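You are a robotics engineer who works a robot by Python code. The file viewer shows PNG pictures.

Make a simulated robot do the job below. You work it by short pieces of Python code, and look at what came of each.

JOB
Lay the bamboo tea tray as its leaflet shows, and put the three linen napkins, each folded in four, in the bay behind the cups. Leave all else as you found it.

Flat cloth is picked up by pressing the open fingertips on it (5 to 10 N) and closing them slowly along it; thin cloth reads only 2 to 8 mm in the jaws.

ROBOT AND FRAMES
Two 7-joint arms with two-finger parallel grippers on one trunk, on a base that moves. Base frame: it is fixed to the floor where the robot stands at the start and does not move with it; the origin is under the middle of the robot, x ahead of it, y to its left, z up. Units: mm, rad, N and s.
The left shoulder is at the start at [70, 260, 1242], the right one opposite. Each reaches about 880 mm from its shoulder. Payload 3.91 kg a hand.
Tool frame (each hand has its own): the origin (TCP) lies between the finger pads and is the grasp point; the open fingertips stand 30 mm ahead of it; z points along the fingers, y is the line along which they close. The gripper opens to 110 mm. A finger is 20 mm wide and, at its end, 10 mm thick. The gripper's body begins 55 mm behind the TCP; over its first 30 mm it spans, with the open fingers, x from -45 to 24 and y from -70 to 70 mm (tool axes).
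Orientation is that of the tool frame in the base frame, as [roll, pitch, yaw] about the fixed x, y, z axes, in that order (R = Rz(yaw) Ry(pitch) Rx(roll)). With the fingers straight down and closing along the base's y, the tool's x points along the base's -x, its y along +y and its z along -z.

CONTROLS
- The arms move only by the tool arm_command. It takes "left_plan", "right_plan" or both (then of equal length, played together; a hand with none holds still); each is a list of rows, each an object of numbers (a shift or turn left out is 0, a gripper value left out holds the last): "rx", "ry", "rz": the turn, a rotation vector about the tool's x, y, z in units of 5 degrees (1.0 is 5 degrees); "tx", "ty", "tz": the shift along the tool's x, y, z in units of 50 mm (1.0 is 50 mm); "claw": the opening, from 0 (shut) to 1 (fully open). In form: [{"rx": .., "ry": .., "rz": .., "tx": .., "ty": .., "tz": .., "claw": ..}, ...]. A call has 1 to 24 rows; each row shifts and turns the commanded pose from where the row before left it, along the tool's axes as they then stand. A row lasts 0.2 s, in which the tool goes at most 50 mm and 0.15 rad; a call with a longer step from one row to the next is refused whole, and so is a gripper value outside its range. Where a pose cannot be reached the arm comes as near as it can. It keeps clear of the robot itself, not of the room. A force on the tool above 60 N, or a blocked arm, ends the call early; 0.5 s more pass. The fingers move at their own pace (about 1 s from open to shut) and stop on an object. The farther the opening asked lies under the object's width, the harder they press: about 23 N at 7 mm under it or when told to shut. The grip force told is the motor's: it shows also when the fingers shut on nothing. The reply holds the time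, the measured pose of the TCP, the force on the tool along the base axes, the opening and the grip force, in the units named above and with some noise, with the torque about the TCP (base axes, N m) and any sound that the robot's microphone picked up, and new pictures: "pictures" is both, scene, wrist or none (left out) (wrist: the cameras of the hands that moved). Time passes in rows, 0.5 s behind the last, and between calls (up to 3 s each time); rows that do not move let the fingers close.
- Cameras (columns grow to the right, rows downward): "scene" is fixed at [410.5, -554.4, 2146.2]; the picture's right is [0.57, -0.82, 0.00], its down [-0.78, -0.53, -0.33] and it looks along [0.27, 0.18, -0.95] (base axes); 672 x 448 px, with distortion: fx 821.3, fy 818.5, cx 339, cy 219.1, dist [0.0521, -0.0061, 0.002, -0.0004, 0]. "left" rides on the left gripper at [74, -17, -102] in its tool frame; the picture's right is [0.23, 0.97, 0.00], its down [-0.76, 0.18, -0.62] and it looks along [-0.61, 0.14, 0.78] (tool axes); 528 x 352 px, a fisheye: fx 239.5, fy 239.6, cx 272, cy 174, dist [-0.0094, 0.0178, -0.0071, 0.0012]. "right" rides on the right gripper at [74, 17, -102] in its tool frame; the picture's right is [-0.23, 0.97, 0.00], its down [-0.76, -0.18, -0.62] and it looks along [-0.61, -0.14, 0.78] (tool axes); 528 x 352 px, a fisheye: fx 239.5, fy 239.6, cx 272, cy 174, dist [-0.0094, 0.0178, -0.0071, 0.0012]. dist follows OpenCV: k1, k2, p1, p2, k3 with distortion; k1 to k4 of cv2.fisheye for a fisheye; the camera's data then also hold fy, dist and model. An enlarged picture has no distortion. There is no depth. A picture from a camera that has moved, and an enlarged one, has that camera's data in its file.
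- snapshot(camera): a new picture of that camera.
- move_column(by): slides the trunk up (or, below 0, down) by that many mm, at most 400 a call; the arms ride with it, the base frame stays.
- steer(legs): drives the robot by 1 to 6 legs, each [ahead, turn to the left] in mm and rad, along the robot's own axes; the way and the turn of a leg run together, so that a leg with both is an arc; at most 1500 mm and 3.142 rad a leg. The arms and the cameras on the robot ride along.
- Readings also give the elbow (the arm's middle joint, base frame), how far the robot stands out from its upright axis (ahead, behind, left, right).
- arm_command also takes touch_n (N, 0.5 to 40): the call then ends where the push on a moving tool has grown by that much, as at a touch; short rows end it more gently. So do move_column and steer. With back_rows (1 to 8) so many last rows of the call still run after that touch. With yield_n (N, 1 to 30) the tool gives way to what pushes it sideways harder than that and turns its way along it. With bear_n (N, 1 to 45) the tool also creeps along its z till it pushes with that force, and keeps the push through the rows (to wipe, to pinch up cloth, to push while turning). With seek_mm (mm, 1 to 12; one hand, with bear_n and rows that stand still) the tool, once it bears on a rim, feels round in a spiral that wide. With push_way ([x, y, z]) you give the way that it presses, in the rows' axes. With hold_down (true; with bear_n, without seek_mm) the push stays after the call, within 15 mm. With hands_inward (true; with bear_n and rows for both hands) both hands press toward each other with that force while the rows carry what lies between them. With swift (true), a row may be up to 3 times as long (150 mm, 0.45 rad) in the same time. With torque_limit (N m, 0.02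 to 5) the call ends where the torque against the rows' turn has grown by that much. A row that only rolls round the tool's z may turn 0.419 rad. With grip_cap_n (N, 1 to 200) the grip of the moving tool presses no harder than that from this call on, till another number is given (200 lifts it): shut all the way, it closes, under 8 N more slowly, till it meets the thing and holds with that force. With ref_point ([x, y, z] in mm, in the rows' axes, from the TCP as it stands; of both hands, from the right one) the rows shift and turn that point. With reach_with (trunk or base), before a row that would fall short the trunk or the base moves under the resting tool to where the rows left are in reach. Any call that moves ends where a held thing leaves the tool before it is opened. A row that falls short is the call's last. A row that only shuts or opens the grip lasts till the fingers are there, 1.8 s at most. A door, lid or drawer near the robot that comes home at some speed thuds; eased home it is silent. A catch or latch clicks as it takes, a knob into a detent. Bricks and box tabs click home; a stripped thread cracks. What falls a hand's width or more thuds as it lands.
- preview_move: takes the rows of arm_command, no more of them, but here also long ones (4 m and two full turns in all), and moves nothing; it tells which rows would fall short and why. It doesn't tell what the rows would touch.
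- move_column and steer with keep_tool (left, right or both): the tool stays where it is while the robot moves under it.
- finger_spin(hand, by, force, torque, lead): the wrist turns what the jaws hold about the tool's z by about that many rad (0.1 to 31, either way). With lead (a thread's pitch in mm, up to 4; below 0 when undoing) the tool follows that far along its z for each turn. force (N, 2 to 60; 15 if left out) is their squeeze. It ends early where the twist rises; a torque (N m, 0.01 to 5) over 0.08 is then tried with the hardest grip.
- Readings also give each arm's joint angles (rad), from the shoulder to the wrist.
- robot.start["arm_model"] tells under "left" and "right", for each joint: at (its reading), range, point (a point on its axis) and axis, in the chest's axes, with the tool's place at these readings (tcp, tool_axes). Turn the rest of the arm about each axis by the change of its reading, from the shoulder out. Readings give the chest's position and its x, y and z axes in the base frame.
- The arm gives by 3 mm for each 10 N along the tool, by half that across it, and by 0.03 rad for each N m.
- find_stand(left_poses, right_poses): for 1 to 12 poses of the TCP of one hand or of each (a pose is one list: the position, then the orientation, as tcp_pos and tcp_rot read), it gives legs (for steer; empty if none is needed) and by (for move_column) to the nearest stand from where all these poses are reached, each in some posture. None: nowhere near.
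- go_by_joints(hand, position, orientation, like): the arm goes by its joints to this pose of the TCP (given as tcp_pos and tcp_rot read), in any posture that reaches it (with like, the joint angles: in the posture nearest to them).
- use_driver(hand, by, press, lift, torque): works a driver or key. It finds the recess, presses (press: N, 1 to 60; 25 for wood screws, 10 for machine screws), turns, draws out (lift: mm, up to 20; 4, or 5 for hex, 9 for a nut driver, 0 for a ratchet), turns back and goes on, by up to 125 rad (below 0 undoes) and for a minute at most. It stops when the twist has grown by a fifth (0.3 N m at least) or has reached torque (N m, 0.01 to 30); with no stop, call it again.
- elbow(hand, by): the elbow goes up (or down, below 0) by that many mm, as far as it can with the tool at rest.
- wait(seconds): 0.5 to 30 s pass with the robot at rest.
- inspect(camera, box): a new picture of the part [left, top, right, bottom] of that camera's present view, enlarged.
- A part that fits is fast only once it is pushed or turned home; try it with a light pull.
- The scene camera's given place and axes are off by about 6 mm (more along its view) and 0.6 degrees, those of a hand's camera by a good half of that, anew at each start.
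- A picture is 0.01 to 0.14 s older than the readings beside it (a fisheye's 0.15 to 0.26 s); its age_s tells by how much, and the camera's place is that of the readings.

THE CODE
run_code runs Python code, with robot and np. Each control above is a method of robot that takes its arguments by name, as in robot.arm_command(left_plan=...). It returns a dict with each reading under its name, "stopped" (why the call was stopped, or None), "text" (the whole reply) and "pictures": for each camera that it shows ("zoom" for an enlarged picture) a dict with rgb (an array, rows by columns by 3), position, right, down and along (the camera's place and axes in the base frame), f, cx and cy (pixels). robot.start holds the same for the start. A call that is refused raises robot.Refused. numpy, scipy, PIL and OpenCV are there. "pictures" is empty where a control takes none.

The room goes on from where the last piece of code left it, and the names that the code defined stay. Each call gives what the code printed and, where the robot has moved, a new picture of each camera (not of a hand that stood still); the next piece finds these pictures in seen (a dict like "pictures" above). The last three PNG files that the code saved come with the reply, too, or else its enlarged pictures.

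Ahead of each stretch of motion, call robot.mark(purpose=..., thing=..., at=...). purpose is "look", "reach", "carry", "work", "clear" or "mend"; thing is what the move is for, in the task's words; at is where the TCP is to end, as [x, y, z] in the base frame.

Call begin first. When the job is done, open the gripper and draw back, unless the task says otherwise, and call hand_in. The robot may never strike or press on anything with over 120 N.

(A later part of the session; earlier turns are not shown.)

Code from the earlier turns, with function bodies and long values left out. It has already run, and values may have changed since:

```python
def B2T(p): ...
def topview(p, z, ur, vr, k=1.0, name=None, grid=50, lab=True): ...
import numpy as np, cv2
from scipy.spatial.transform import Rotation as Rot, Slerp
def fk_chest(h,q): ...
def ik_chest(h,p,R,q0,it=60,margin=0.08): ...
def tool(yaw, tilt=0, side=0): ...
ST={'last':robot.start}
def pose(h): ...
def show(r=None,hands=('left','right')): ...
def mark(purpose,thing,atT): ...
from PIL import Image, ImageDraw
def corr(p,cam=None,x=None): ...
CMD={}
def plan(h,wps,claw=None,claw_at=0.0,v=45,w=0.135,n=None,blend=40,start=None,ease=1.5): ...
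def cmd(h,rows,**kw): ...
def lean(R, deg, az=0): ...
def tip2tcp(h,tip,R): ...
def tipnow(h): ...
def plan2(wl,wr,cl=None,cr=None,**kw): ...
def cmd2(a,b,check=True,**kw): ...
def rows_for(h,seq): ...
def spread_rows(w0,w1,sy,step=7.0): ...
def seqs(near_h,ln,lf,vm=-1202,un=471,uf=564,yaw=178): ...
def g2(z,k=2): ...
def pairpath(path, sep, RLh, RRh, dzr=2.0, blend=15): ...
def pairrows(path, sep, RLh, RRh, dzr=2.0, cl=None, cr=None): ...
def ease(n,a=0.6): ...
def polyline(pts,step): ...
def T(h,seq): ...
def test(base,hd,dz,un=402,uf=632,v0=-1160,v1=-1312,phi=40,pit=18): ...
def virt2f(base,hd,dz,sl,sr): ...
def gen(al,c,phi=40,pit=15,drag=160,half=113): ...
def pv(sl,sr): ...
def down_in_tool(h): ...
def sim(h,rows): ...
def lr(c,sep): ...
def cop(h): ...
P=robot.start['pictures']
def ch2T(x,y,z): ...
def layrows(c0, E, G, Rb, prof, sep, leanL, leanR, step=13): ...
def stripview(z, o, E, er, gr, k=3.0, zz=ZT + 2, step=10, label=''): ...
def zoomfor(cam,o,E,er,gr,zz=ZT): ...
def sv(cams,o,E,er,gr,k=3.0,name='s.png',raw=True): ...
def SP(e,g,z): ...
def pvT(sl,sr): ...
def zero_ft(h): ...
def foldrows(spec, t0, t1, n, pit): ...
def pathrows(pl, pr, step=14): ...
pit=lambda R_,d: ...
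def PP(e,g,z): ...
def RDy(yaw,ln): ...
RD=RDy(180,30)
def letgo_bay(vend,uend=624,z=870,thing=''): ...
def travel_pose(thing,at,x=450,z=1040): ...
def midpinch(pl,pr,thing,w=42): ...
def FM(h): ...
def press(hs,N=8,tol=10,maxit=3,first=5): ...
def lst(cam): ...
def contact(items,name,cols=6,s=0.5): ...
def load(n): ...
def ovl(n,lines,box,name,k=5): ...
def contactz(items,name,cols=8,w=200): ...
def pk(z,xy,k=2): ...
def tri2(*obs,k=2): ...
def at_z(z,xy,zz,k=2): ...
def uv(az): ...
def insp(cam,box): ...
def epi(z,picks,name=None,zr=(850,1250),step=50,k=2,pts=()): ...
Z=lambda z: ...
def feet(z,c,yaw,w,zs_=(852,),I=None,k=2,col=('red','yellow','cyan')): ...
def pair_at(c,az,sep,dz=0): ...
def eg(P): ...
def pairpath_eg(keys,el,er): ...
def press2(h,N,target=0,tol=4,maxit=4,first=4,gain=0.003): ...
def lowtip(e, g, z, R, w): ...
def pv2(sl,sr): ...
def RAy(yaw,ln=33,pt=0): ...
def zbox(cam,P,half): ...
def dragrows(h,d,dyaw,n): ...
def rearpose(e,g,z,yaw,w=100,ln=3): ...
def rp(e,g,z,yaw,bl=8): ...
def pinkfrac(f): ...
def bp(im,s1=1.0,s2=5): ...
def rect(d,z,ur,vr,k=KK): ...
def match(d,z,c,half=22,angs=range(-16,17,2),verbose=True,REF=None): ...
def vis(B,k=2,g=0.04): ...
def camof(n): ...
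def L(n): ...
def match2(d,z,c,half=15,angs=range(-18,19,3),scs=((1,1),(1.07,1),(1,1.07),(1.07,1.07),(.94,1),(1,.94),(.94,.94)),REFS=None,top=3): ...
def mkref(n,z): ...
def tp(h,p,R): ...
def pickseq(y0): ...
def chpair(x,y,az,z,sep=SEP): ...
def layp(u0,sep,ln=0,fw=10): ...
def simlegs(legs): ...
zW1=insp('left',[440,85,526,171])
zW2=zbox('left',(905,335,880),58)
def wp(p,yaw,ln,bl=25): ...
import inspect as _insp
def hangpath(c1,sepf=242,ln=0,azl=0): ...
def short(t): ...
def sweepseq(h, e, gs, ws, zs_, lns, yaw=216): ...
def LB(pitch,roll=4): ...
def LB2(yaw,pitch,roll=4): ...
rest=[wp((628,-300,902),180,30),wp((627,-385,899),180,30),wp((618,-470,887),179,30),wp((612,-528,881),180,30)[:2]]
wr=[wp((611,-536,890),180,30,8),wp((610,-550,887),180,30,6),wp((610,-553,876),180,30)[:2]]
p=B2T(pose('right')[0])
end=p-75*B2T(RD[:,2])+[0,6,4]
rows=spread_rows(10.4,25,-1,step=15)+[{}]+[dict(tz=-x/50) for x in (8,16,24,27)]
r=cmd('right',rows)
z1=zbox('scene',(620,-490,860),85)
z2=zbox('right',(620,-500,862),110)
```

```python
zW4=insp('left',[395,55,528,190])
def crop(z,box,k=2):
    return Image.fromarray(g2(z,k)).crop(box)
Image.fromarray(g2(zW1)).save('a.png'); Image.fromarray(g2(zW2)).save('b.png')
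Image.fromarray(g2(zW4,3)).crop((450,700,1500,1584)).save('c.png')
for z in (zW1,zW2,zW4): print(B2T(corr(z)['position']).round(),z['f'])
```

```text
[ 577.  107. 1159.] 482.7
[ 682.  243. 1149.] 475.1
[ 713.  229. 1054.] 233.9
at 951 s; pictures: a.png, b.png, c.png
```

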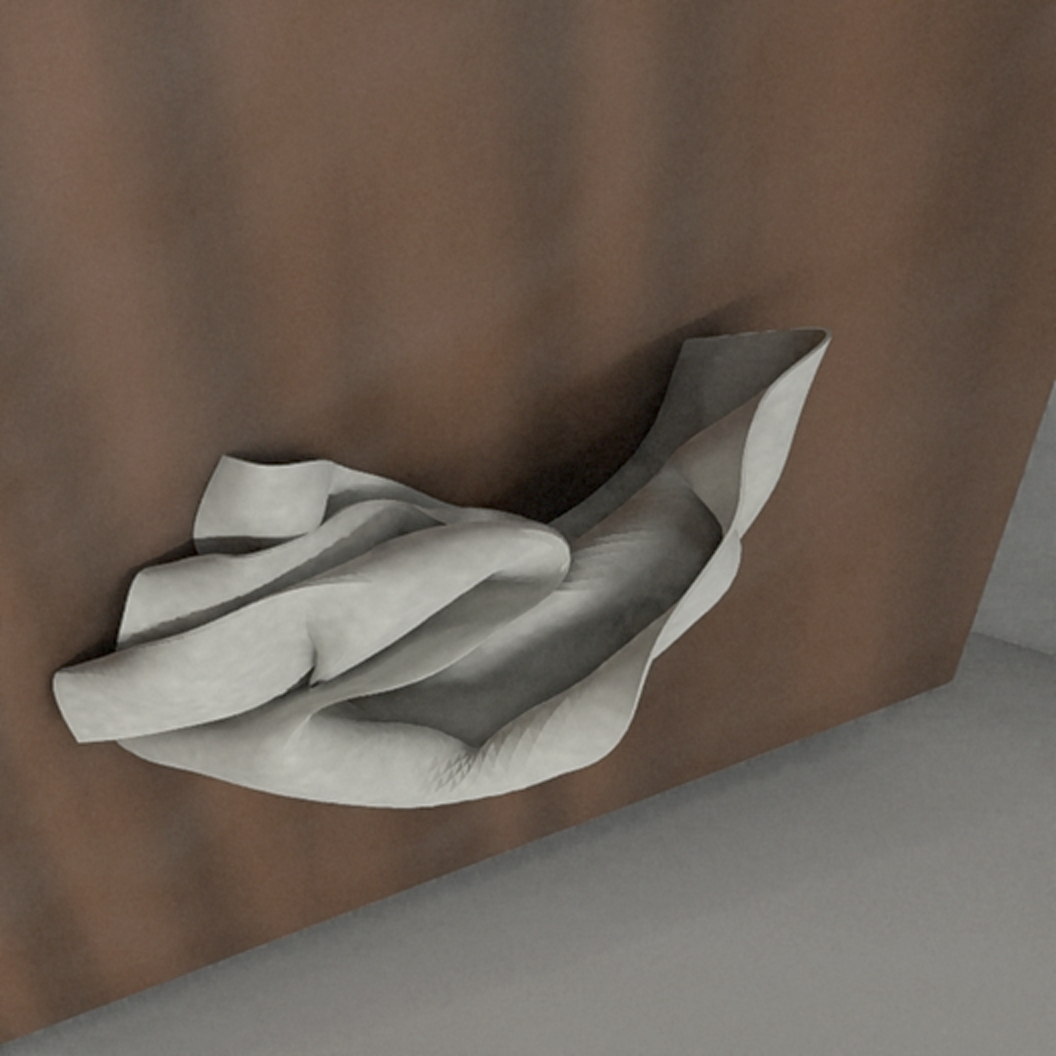

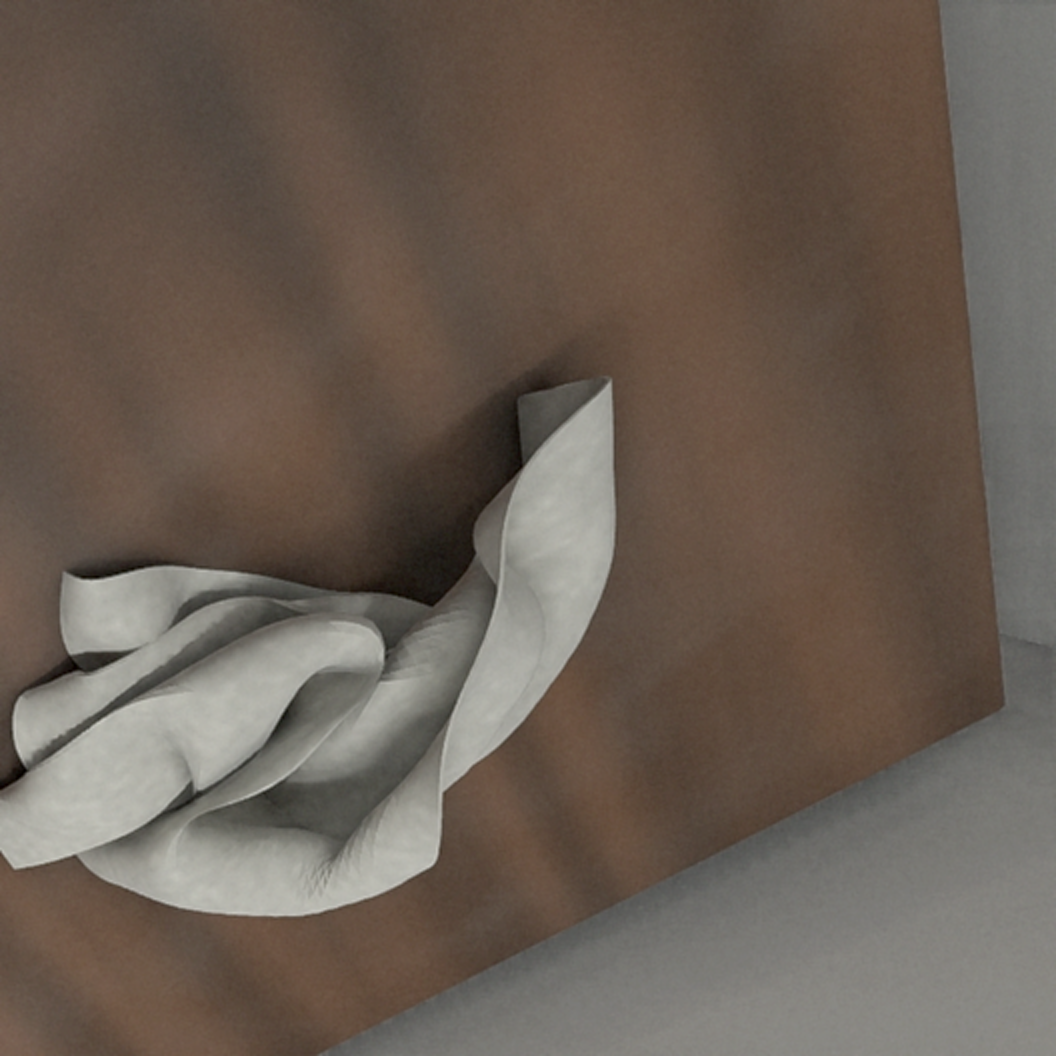

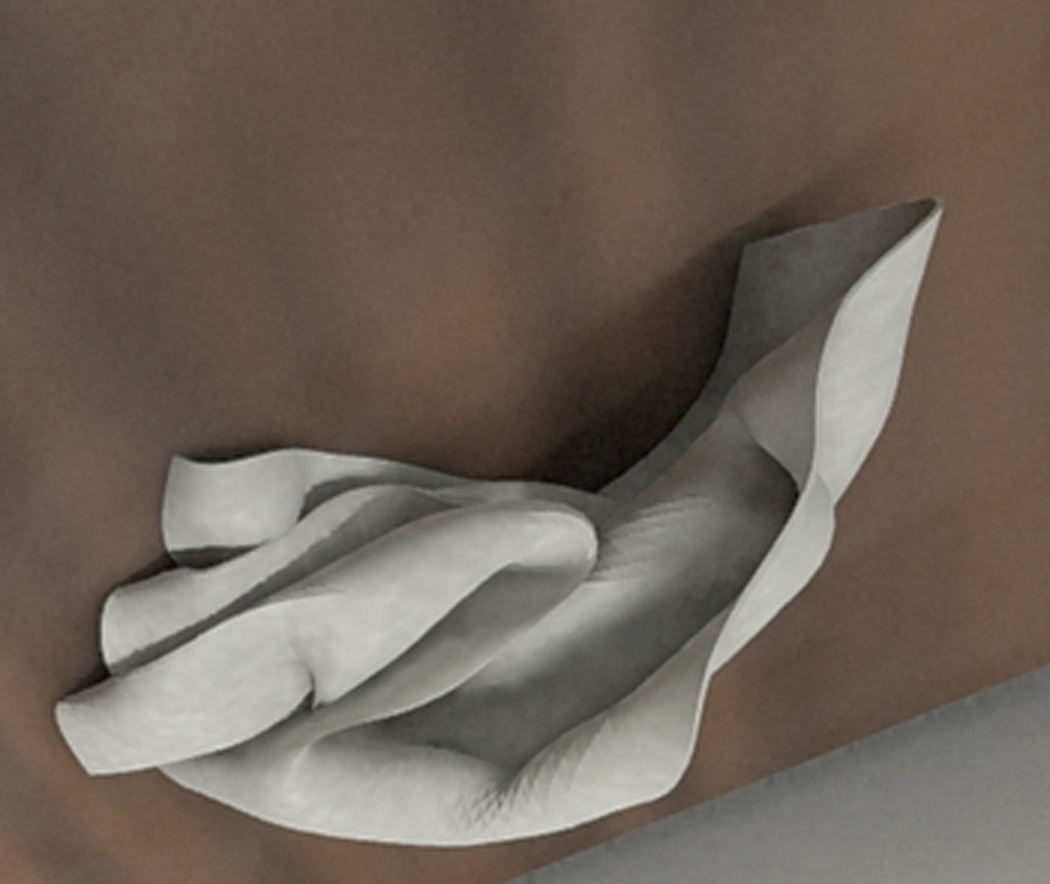

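```python
def c4(x,y): return ((x+450+0.5)*2/3-0.5,(y+700+0.5)*2/3-0.5)
W={}
for nm,a_,b_,c_ in (('P1',(225,456),(63,571),(173,456)),('P2',(79,742),(15,868),(91,774)),('P3',(686,339),(520,396),(745,245)),('P4',(828,331),(610,378),(940,199)),('P5',(740,533),(497,588),(815,477)),('dimple',(316,672),(190,785),(314,697)),('top',(569,550),(383,650),(596,537)),('hemP1',(330,461),(160,566),(300,450)),('P1b',(197,548),(75,660),(168,555)),('P7',(610,752),(436,864),(678,788)),('r2',(135,578),(17,700),(108,598))):
    print(nm,end=' '); W[nm]=tri2((zW1,a_),(zW2,b_),(zW4,c4(*c_)))
print('P6',end=' '); W['P6']=tri2((zW1,(55,680)),(zW4,c4(57,708)))
z5=zbox('right',(905,335,885),25); Image.fromarray(g2(z5)).save('a.png')
```

```text
P1 [842.4 292.8 853.2] [0.8 0.4 0.7]
P2 [911.9 232.6 866.5] [0.6 0.6 0.7]
P3 [890.  397.1 851.8] [0.5 0.2 0.3]
P4 [881.5 397.8 880.3] [0.7 0.4 0.4]
P5 [882.9 346.  920.8] [3.4 2.6 0.8]
dimple [904.6 283.3 889.6] [0.3 0.3 0.6]
top [893.9 333.  898.8] [0.8 1.4 0.8]
hemP1 [856.3 310.9 862.6] [0.9 0.8 1.3]
P1b [869.2 282.2 852.8] [1.6 0.4 1.2]
P7 [928.8 310.8 936.1] [0.7 2.6 2.2]
r2 [866.  263.9 855.9] [1.  0.6 1. ]
P6 [895.2 237.7 851.1] [0.8 0.8]
at 951 s; pictures: a.png
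```

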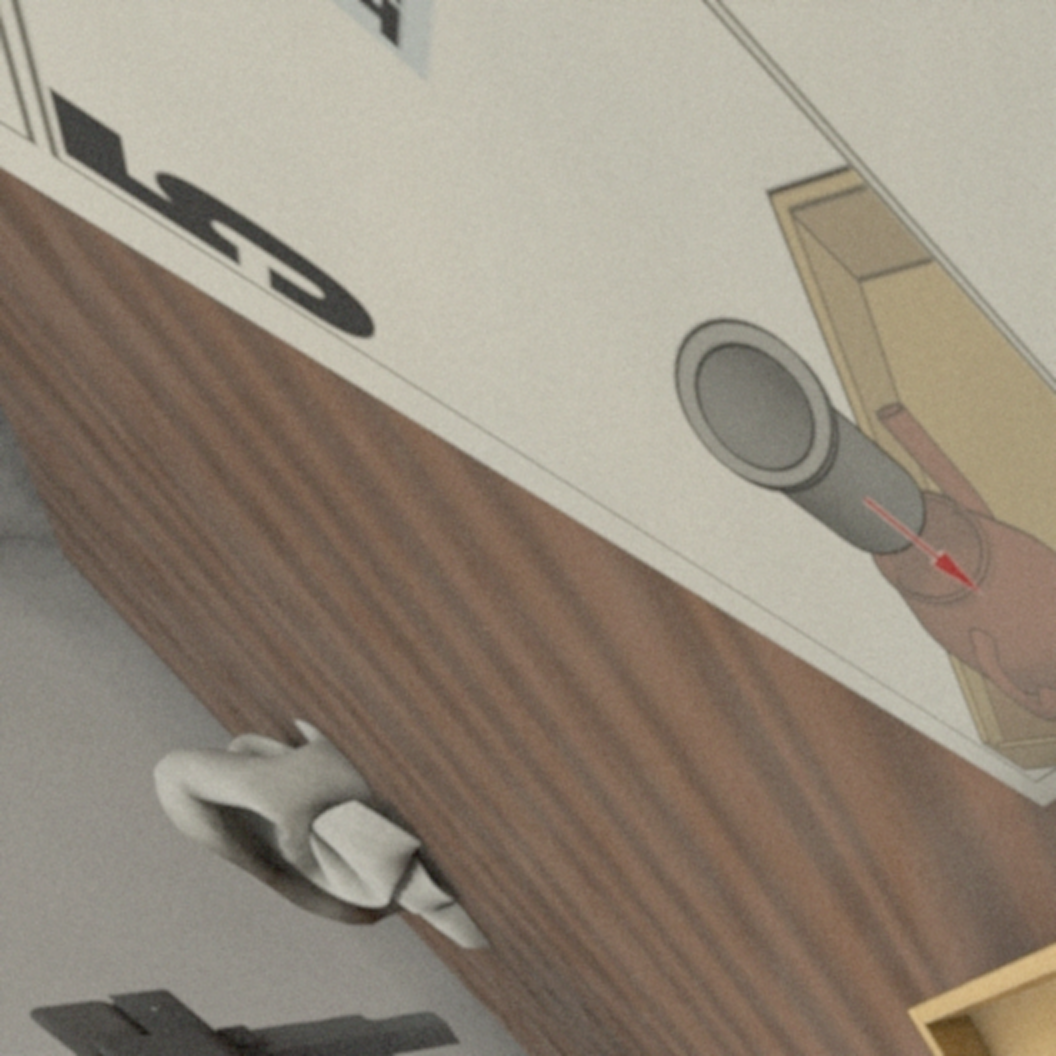

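```python
AM=robot.start['arm_model']; print(AM['left'].keys() if isinstance(AM['left'],dict) else type(AM['left'])); print(AM['left'])
r=ST['last']; print([k for k in r.keys()])
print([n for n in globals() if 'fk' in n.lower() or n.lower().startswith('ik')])
```

```text
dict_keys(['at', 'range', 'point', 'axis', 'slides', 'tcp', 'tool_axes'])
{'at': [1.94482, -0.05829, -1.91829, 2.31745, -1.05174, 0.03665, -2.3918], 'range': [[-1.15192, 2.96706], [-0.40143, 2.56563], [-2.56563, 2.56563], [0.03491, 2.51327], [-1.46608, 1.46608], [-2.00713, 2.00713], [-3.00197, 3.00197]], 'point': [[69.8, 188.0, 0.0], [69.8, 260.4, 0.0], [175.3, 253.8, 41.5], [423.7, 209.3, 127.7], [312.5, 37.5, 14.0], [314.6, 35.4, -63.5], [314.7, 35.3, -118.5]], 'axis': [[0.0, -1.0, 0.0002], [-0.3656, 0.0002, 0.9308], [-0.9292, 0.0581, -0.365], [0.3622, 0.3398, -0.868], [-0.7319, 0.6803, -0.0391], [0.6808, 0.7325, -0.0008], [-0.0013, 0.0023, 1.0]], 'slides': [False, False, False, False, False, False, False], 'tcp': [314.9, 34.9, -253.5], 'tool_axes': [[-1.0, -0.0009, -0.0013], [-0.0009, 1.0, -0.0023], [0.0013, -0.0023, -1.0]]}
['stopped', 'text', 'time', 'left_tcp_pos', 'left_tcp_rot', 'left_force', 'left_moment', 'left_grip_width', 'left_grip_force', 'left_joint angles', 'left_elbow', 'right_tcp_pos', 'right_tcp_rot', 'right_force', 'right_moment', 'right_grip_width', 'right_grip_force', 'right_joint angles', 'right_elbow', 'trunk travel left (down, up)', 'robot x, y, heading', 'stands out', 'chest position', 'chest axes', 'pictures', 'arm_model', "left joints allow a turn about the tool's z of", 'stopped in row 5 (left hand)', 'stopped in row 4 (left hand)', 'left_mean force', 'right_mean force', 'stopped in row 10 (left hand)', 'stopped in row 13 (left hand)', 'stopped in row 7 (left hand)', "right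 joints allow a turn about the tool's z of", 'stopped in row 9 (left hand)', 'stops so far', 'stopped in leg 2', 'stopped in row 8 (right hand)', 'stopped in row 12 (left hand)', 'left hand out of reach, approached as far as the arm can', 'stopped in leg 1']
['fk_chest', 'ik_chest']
at 951 s; pictures: none, as the robot has not moved
```

```python
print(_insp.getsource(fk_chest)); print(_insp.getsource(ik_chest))
def fkT(h,q=None):
    r=ST['last']; m=AM[h]; q=np.array(r[h+'_joint angles'] if q is None else q)
    cp=np.array(r['chest position']); Rc=np.array(r['chest axes']).T
    Rm=np.eye(3); t=np.zeros(3); pts=[]
    for i in range(7):
        p=np.array(m['point'][i]); ax=np.array(m['axis'][i]); pts.append(Rm@p+t)
        Ri=Rot.from_rotvec(ax/np.linalg.norm(ax)*(q[i]-m['at'][i])).as_matrix()
        t=t+Rm@(p-Ri@p); Rm=Rm@Ri
    pts.append(Rm@np.array(m['tcp'])+t)
    return np.array([B2T(cp+Rc@p) for p in pts]),Rc@Rm@np.array(m['tool_axes']).T
P,R_=fkT('left'); print(P.round()); print(B2T(pose('left')[0]))
def ikT(h,tip,R,q0=None,steps=12):
    from scipy.optimize import least_squares
    q=np.array(ST['last'][h+'_joint angles'] if q0 is None else q0); P0,R0=fkT(h,q); tgt=tip2tcp(h,tip,R); sl=Slerp([0,1],Rot.from_matrix([R0,R])); lo,hi=np.array(AM[h]['range']).T
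    for s in np.linspace(0,1,steps+1)[1:]:
        pt=P0[-1]+(tgt-P0[-1])*s; Rt=sl(s).as_matrix(); qp=np.clip(q,lo+1e-3,hi-1e-3)
        def f(x):
            P,Rr=fkT(h,x); return np.r_[P[-1]-pt,200*Rot.from_matrix(Rr@Rt.T).as_rotvec(),3*(x-qp)]
        q=least_squares(f,qp,bounds=(lo,hi)).x
    P,Rr=fkT(h,q); return q,P,np.linalg.norm(P[-1]-tgt)
for yaw in (245,65):
    q,P,e=ikT('left',(850,295,856),tool(yaw)); print(yaw,q.round(2),e); print(P.round()[3:])
    print(robot.preview_move(left_plan=rows_for('left',[((820,260,925),tool((300+yaw)/2 if yaw>200 else 180)),((850,295,900),tool(yaw)),((850,295,852),tool(yaw))]))['text'][:300])
```

```text
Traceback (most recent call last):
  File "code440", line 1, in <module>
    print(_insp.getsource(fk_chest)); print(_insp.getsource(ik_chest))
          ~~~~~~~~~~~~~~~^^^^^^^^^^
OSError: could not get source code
at 951 s; pictures: none, as the robot has not moved
```

```python
def fkT(h,q=None):
    r=ST['last']; m=AM[h]; q=np.array(r[h+'_joint angles'] if q is None else q)
    cp=np.array(r['chest position']); Rc=np.array(r['chest axes']).T
    Rm=np.eye(3); t=np.zeros(3); pts=[]
    for i in range(7):
        p=np.array(m['point'][i]); ax=np.array(m['axis'][i]); pts.append(Rm@p+t)
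        Ri=Rot.from_rotvec(ax/np.linalg.norm(ax)*(q[i]-m['at'][i])).as_matrix()
        t=t+Rm@(p-Ri@p); Rm=Rm@Ri
    pts.append(Rm@np.array(m['tcp'])+t)
    return np.array([B2T(cp+Rc@p) for p in pts]),Rc@Rm@np.array(m['tool_axes']).T
P,R_=fkT('left'); print(P.round()); print(B2T(pose('left')[0]),Rot.from_matrix(R_@pose('left')[1].T).magnitude())
def ikT(h,tip,R,q0=None,steps=8):
    from scipy.optimize import least_squares
    q=np.array(ST['last'][h+'_joint angles'] if q0 is None else q0); P0,R0=fkT(h,q); tgt=tip2tcp(h,tip,R); sl=Slerp([0,1],Rot.from_matrix([R0,R])); lo,hi=np.array(AM[h]['range']).T
    for s in np.linspace(0,1,steps+1)[1:]:
        pt=P0[-1]+(tgt-P0[-1])*s; Rt=sl(s).as_matrix(); qp=np.clip(q,lo+1e-3,hi-1e-3)
        def f(x):
            P,Rr=fkT(h,x); return np.r_[P[-1]-pt,200*Rot.from_matrix(Rr@Rt.T).as_rotvec(),3*(x-qp)]
        q=least_squares(f,qp,bounds=(lo,hi)).x
    P,Rr=fkT(h,q); return q,P,np.linalg.norm(P[-1]-tgt)
for yaw in (245,):
    q,P,e=ikT('left',(850,295,856),tool(yaw)); print(yaw,q.round(2),e); print(P.round()[3:])
    print(robot.preview_move(left_plan=rows_for('left',[((820,260,925),tool((300+yaw)/2 if yaw>200 else 180)),((850,295,900),tool(yaw)),((850,295,852),tool(yaw))]))['text'][:300])
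```

```text
[[ 231.   54. 1239.]
 [ 222.  126. 1239.]
 [ 320.  179. 1263.]
 [ 564.  279. 1304.]
 [ 746.  160. 1218.]
 [ 765.  176. 1144.]
 [ 764.  176. 1089.]
 [ 764.  175.  954.]]
[764.01 175.18 954.7 ] 0.0020727001723247684
245 [ 1.5   0.15 -2.57  0.37 -0.93  0.85  0.01] 4.368056249345917
[[ 589.  210. 1188.]
 [ 813.  242. 1127.]
 [ 840.  294. 1076.]
 [ 841.  294. 1021.]
 [ 845.  294.  886.]]
left hand would fall short: row 2, 3 (row 2: joint 3 at its end (1 is at the shoulder); short by 9.0 mm and 0.052 rad; another posture of the arm reaches the last pose; with reach_with the robot looks for a place from which the rows are in reach)
at 951 s; pictures: scene
```

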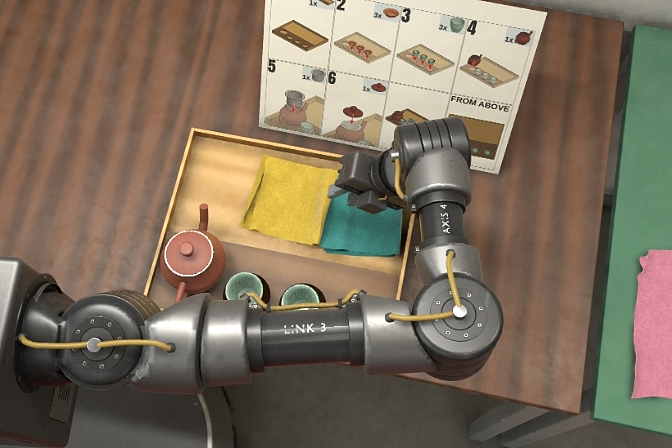

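```python
RW=lean(tool(243),11,-22)
tr=tipnow('right')
wl=[(tip2tcp('left',(815,250,925),lean(tool(262),7,-22)),lean(tool(262),7,-22),30),(tip2tcp('left',(846,291,897),RW),RW)]
Rr2=tool(235)
wr=[(tip2tcp('right',(625,-480,990),RDy(190,20)),RDy(190,20),80),(tip2tcp('right',(640,-170,985),Rr2),Rr2)]
a,b=plan2(wl,wr,cl=34,cr=40,v=42); print(len(a))
print(robot.preview_move(left_plan=rows_for('left',[((846,291,897),RW),((853,292,853),RW)]))['text'][:200])
mark('reach','white napkin',tip2tcp('left',(852,292,853),RW)); r=cmd2(a,b)
zA=zbox('left',(860,290,862),75); Image.fromarray(g2(zA)).save('a.png')
zB=zbox('right',(880,300,875),22); Image.fromarray(g2(zB)).save('b.png')
```

```text
12
every row is in reach
t 953.5 stopped: None
left T [839.8 293.6 926. ] yaw -117.1 z [0.177, -0.072, -0.982] F [ 0.4  0.1 -0.4] M [-0.02  0.02 -0.03] w 34.3 g 0.0 q [ 1.67  0.44 -2.17  0.88 -0.96  0.41 -0.  ] elb [ 557.  305. 1252.]
right T [ 640.7 -169.7 1012.3] yaw -125.2 z [-0.009, -0.007, -1.0] F [ 0.8  0.3 -0.3] M [-0.04  0.11 -0.01] w 40.4 g 0.1 q [ 1.92  0.2  -1.91  1.97 -1.2   0.22 -0.66] elb [ 643. -394. 1355.]
  | left joints allow a turn about the tool's z of: [3.316, -3.665]
  | right joints allow a turn about the tool's z of: [3.665, -2.443]
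  | stops so far: 5, the hardest at 73 N
at 954 s; pictures: scene, right, left, a.png, b.png
```

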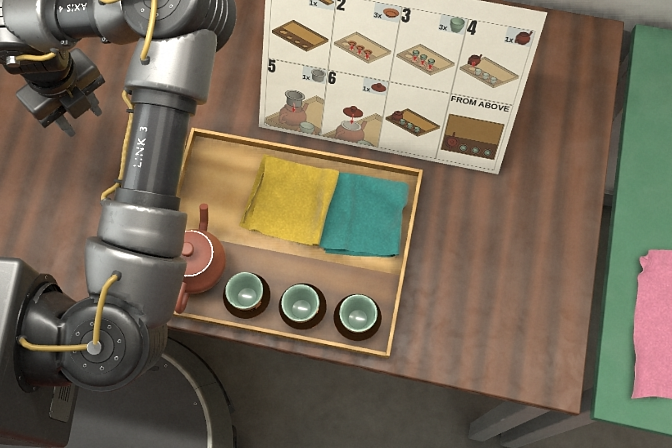

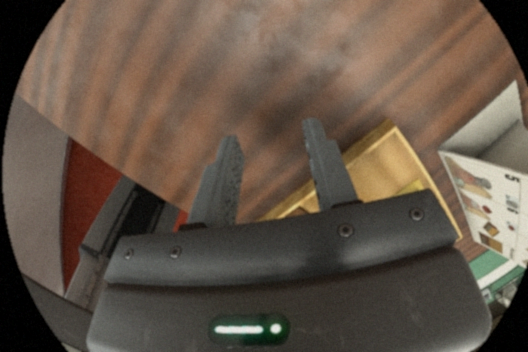

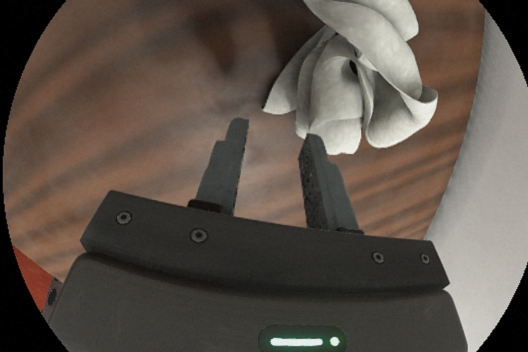

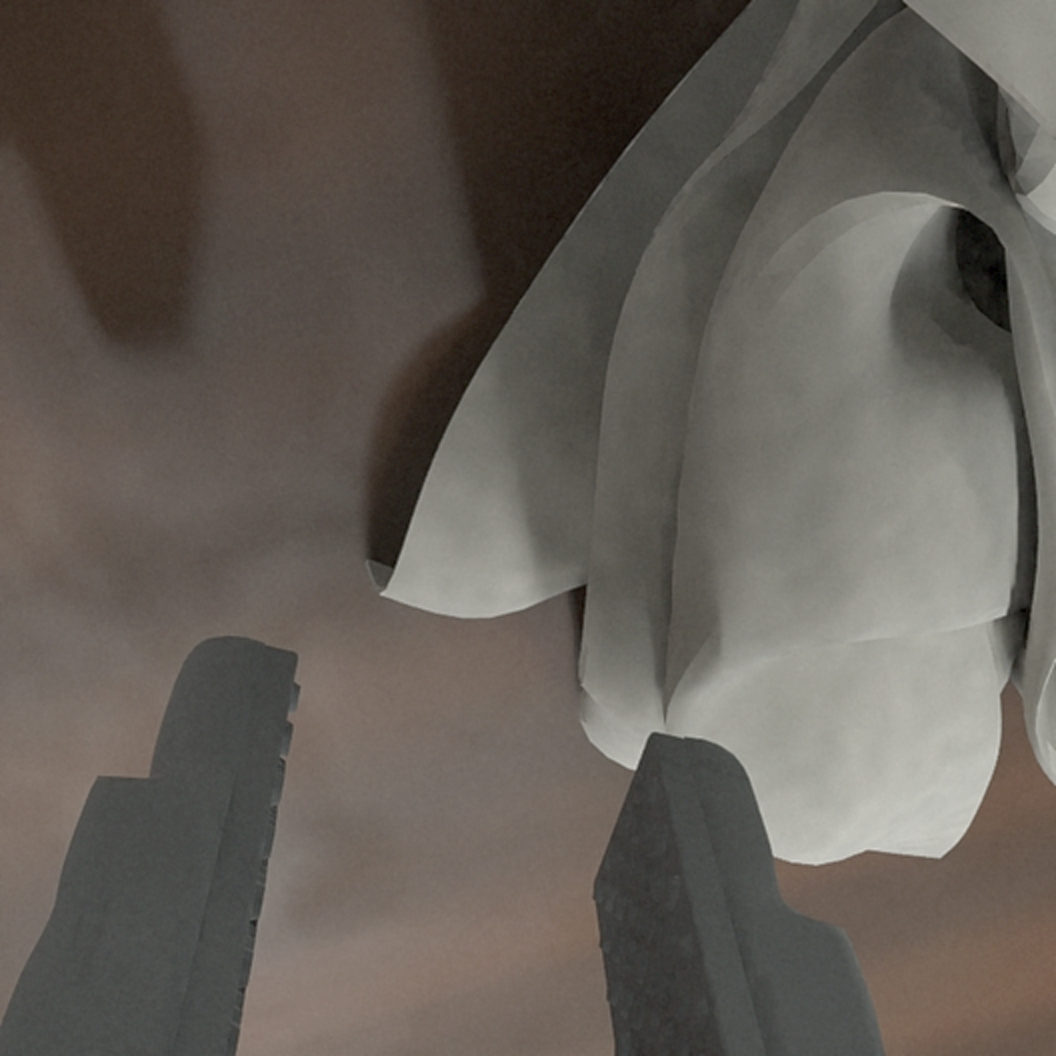

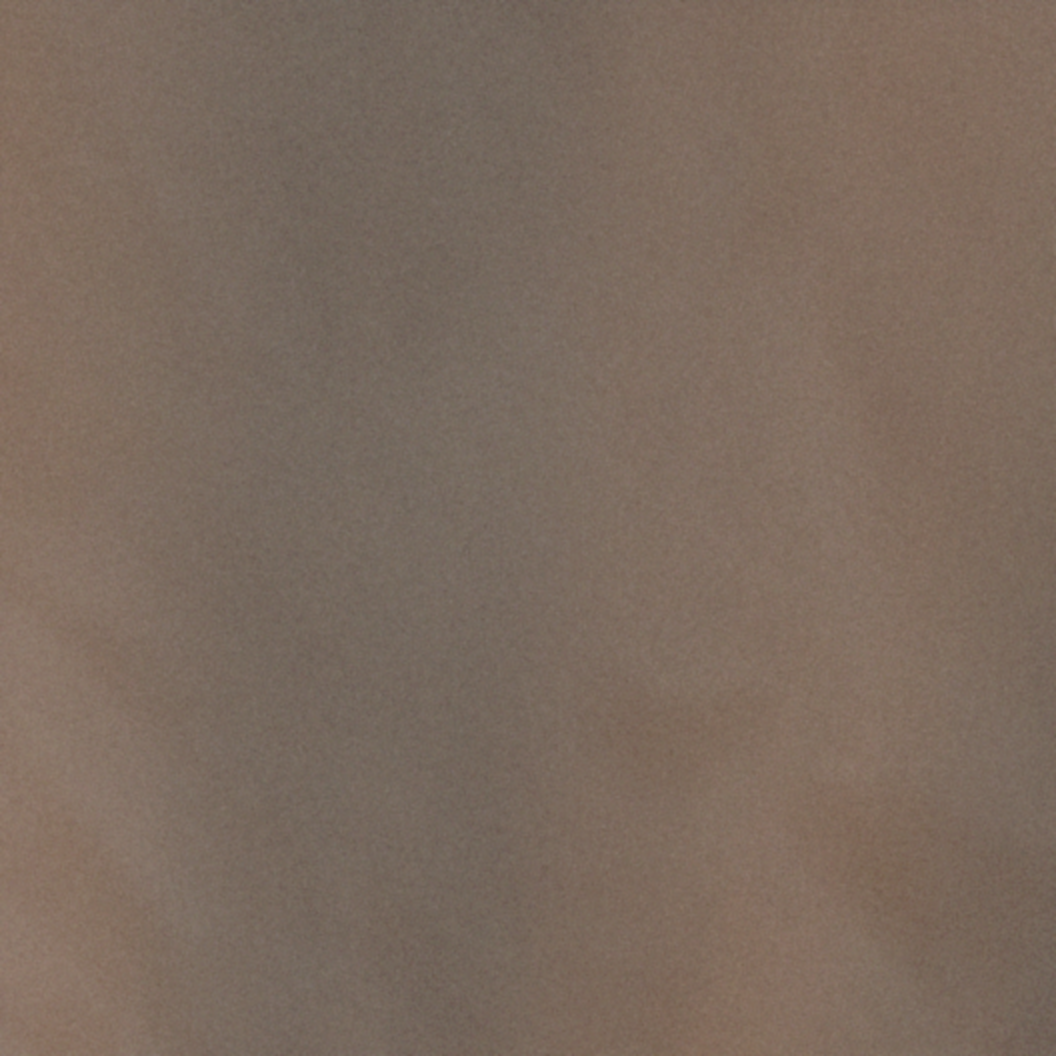

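```python
zA2=zbox('left',(850,293,856),32); Image.fromarray(g2(zA2)).save('a.png')
zA3=insp('left',[250,0,450,170]); Image.fromarray(g2(zA3)).save('b.png')
for xy in ((383,595),(367,560),(480,617),(585,584),(452,415),(600,185)): print(xy,[at_z(zA,xy,h).round(1) for h in (852,858,864)])
epi(zW4,[(zA,(383,595)),(zA,(367,560)),(zA,(480,617)),(zA,(585,584)),(zA,(452,415)),(zA,(600,185)),(zA,(583,700)),(zA,(942,857))],None,zr=(850,900),step=10,k=2).crop((330,700,700,1056)).resize((1110,1068),Image.BICUBIC).save('c.png')
```

```text
(383, 595) [array([845.5, 290.8, 852. ]), array([845.3, 293.8, 858. ]), array([845.1, 296.7, 864. ])]
(367, 560) [array([844.7, 295.9, 852. ]), array([844.6, 298.7, 858. ]), array([844.4, 301.4, 864. ])]
(480, 617) [array([856.9, 283.9, 852. ]), array([856.3, 287.1, 858. ]), array([855.7, 290.3, 864. ])]
(585, 584) [array([871.1, 284. , 852. ]), array([870. , 287.2, 858. ]), array([868.9, 290.4, 864. ])]
(452, 415) [array([859.1, 310.1, 852. ]), array([858.4, 312.3, 858. ]), array([857.7, 314.6, 864. ])]
(600, 185) [array([880.3, 329.2, 852. ]), array([878.9, 330.8, 858. ]), array([877.5, 332.4, 864. ])]
at 954 s; pictures: a.png, b.png, c.png
```

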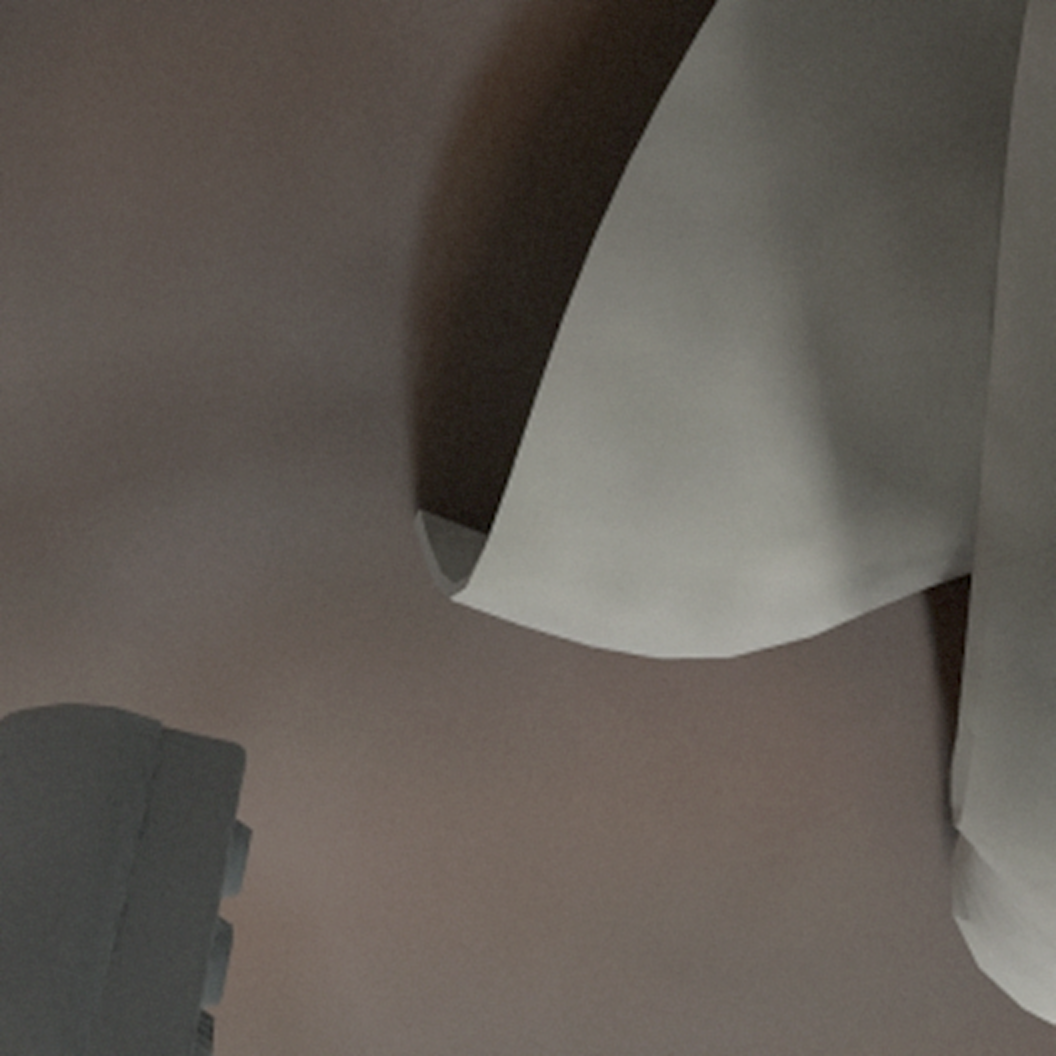

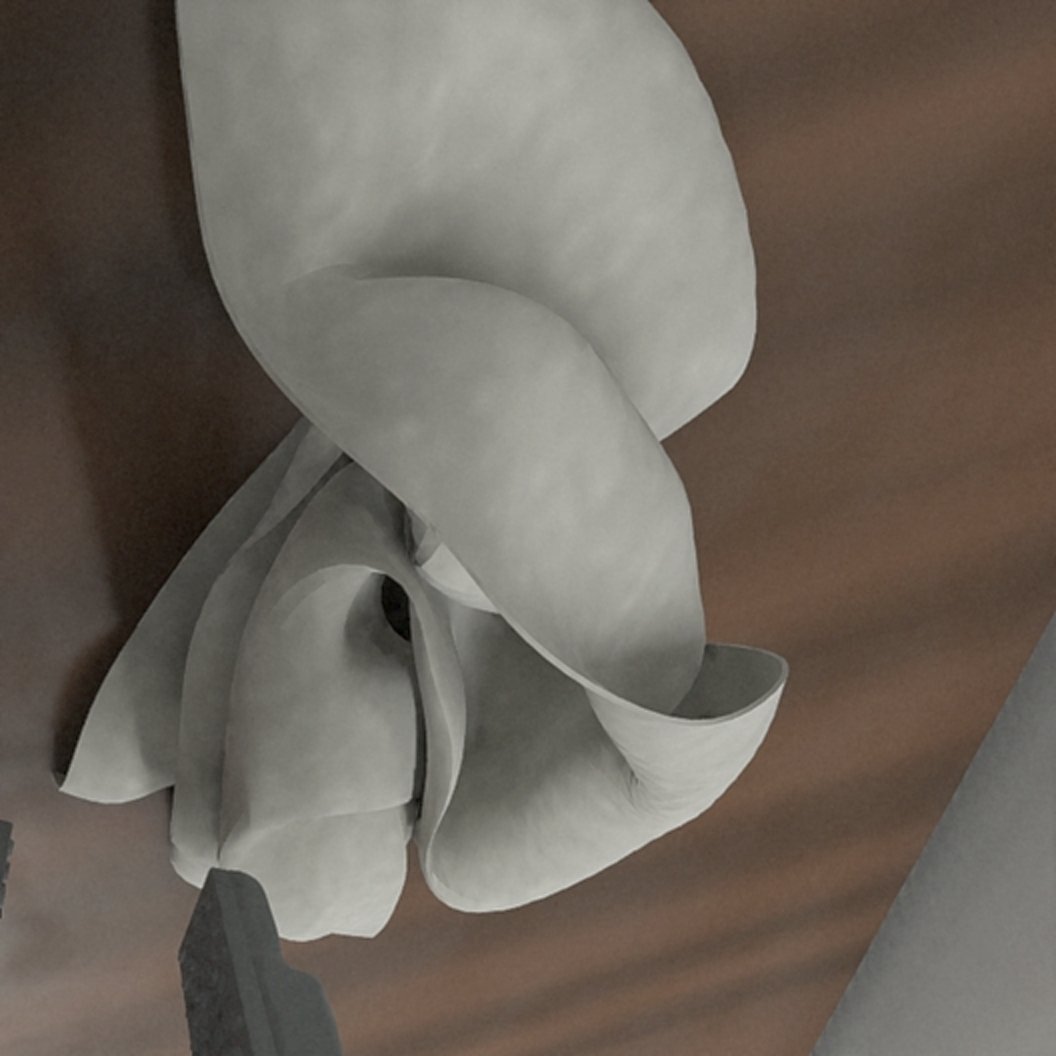

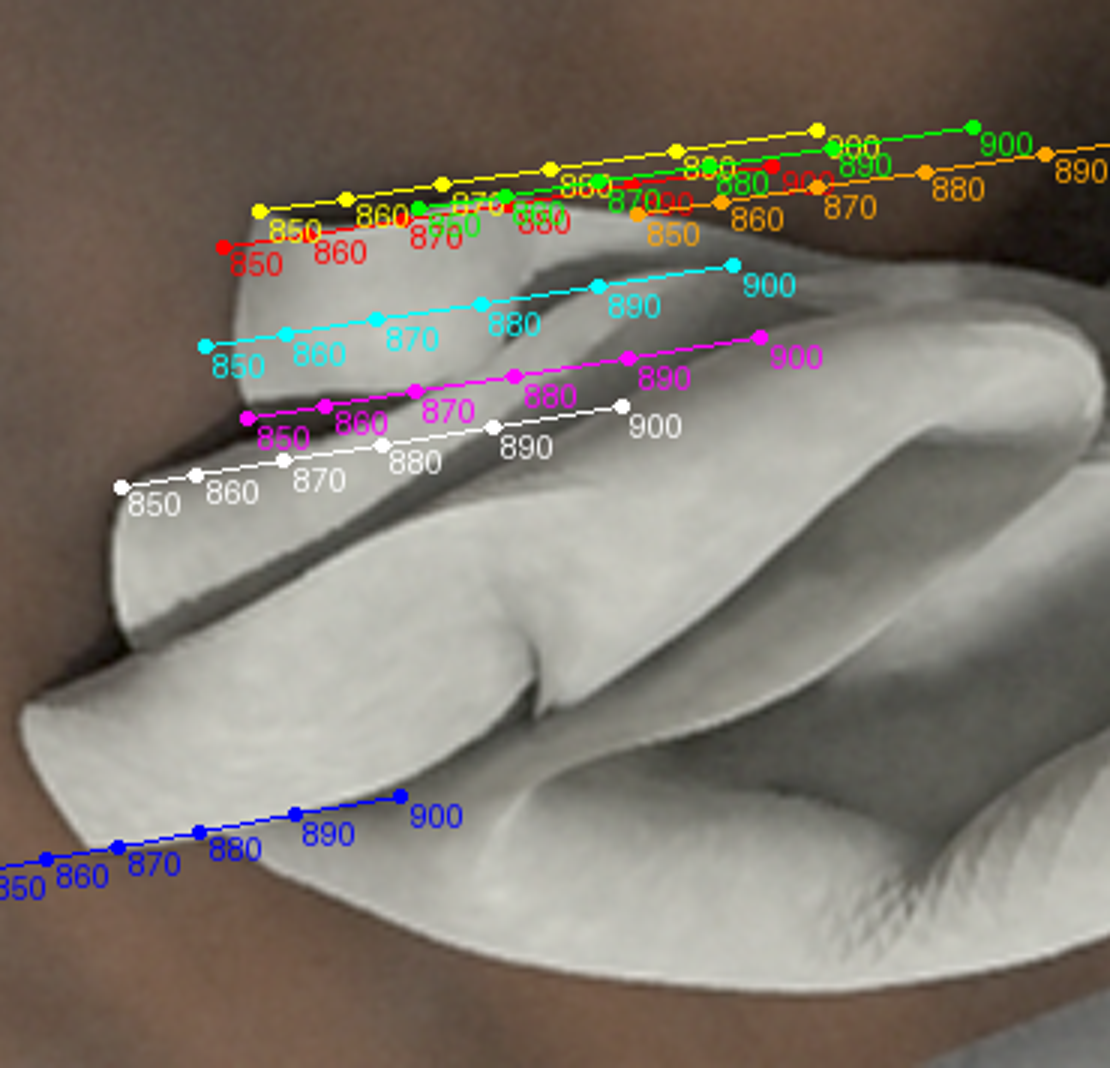

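```python
for xy in ((453,597),(418,512),(490,535),(700,657),(970,575),(560,320),(715,0)): print(xy,[at_z(zA2,xy,h).round(1)[:2] for h in (852,858,864)])
for yaw in (332,):
  for ln in (0,3,6,9):
    R=lean(tool(yaw),ln,yaw)
    print(yaw,ln,short(robot.preview_move(left_plan=rows_for('left',[((850,295,897),lean(tool(290),8,-22)),((855,297,880),R),((855,297,851),R),((861,310,851),R)]))['text'].replace('every row is in reach','OK')))
I=feet(zA,(854.5,297.5),332,34,zs_=(852,863)); I.save('a.png')
```

```text
(453, 597) [array([845.3, 291. ]), array([845.1, 294. ]), array([844.9, 296.9])]
(418, 512) [array([844.8, 295.9]), array([844.6, 298.7]), array([844.4, 301.4])]
(490, 535) [array([847.9, 293.6]), array([847.6, 296.5]), array([847.4, 299.3])]
(700, 657) [array([856.8, 283.8]), array([856.2, 287. ]), array([855.6, 290.2])]
(970, 575) [array([871.4, 283.8]), array([870.2, 286.9]), array([869.1, 290.1])]
(560, 320) [array([853.9, 303.1]), array([853.4, 305.7]), array([852.9, 308.2])]
(715, 0) [array([864.3, 315.4]), array([863.5, 317.5]), array([862.6, 319.6])]
332 0 OK
332 3 OK
332 6 OK
332 9 OK
at 954 s; pictures: scene, a.png
```

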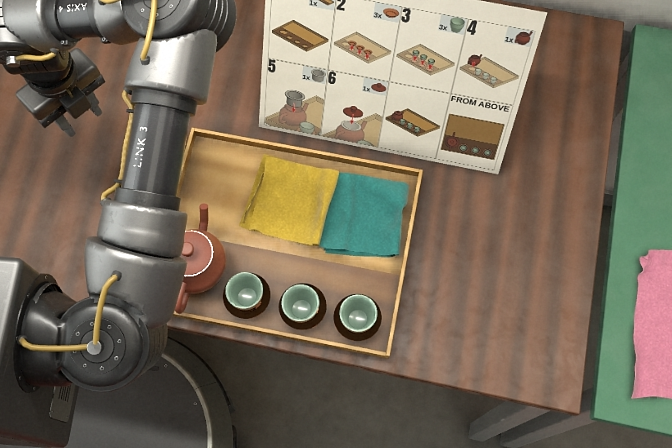

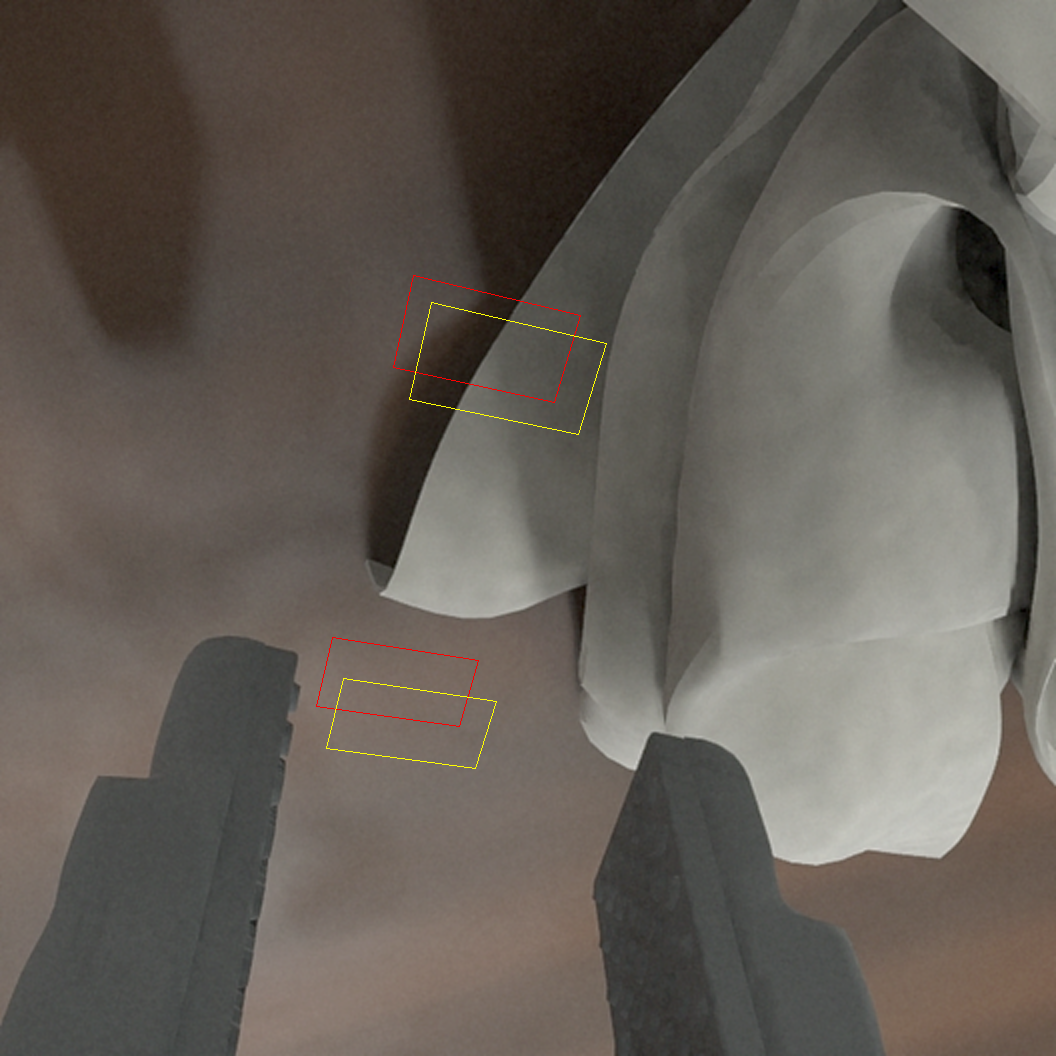

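```python
pk_=[(zA,(597,500)),(zA,(603,400)),(zA,(622,310)),(zA,(665,220))]
epi(zW2,pk_,None,zr=(850,900),step=10,k=2).crop((0,500,420,800)).resize((1260,900),Image.BICUBIC).save('c.png')
for z_,xy in pk_: print([at_z(zA,xy,h).round(1)[:2] for h in (860,870,880)])
```

```text
[array([872.8, 298.3]), array([870.8, 303. ]), array([868.8, 307.7])]
[array([875.3, 309.6]), array([873.1, 313.6]), array([871. , 317.6])]
[array([878.9, 318.6]), array([876.5, 322. ]), array([874.1, 325.4])]
[array([884.8, 326.2]), array([882. , 329.1]), array([879.2, 332.1])]
at 954 s; pictures: c.png
```

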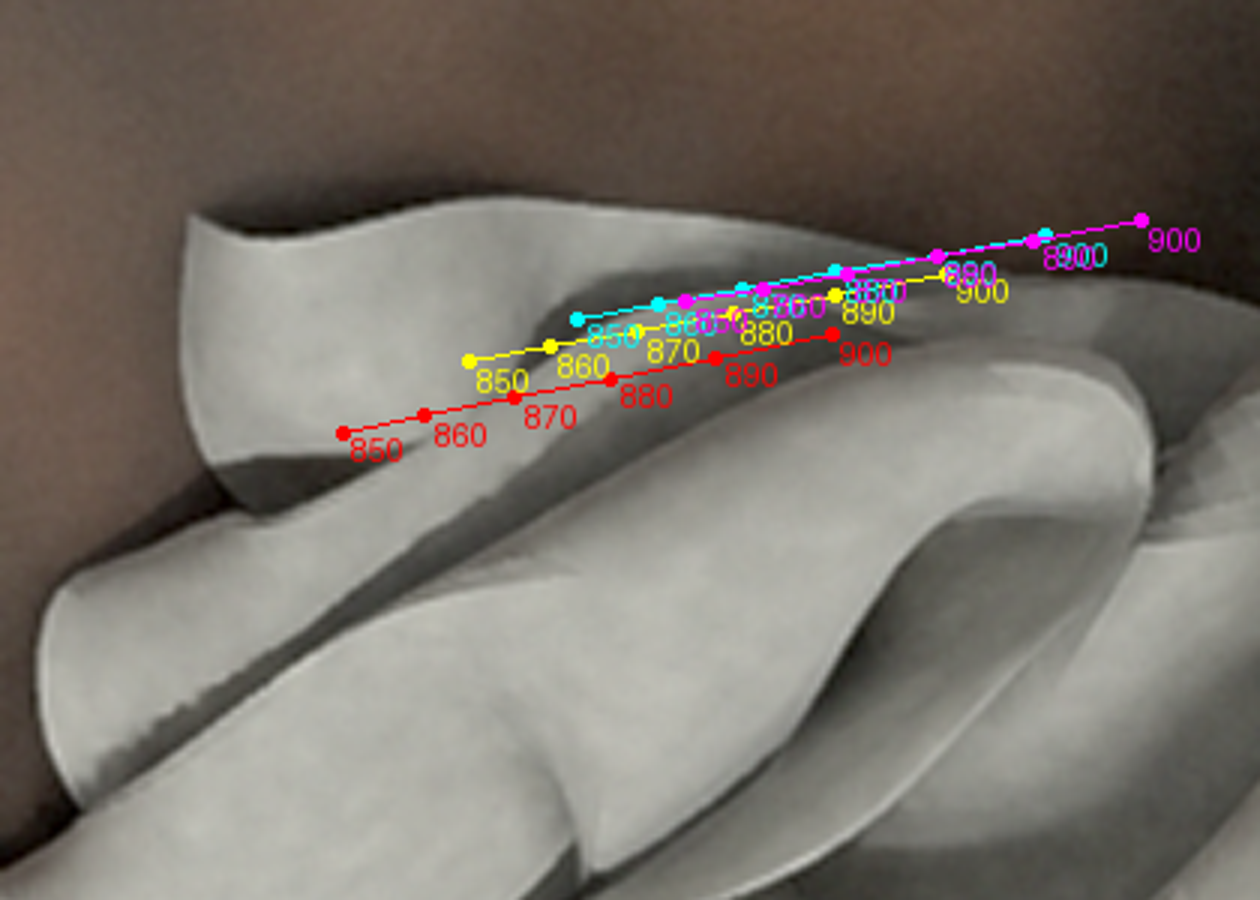

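```python
RW2=lean(tool(331),1.2,61); cW=np.array([854.3,299.5,0])
wl=[(tip2tcp('left',(847,300,884),lean(tool(322),3,-22)),lean(tool(322),3,-22),8),(tip2tcp('left',cW+[-3,1.5,868],RW2),RW2,5),(tip2tcp('left',cW+Z(857),RW2),RW2)]
rows=plan('left',wl,v=14,w=0.14); print(len(rows),robot.preview_move(left_plan=rows)['text'][:200])
r=cmd('left',rows); show(r,['left']); zero_ft('left'); print(tipnow('left'))
zA=zbox('left',(860,297,858),65); Image.fromarray(g2(zA)).save('a.png')
```

```text
14 every row is in reach
t 959.4 stopped: None
left T [852.9 299.1 887. ] yaw -28.9 z [0.006, 0.019, -1.0] F [ 0.1  0.4 -0.5] M [-0.08  0.   -0.03] w 34.3 g 0.1 q [ 1.2   0.22 -0.01  0.3  -0.75 -1.46 -0.08] elb [ 565.  250. 1132.]
  | left joints allow a turn about the tool's z of: [2.967, -4.363]
  | stops so far: 5, the hardest at 73 N
[854.1  299.18 857.16]
at 959 s; pictures: scene, left, a.png
```

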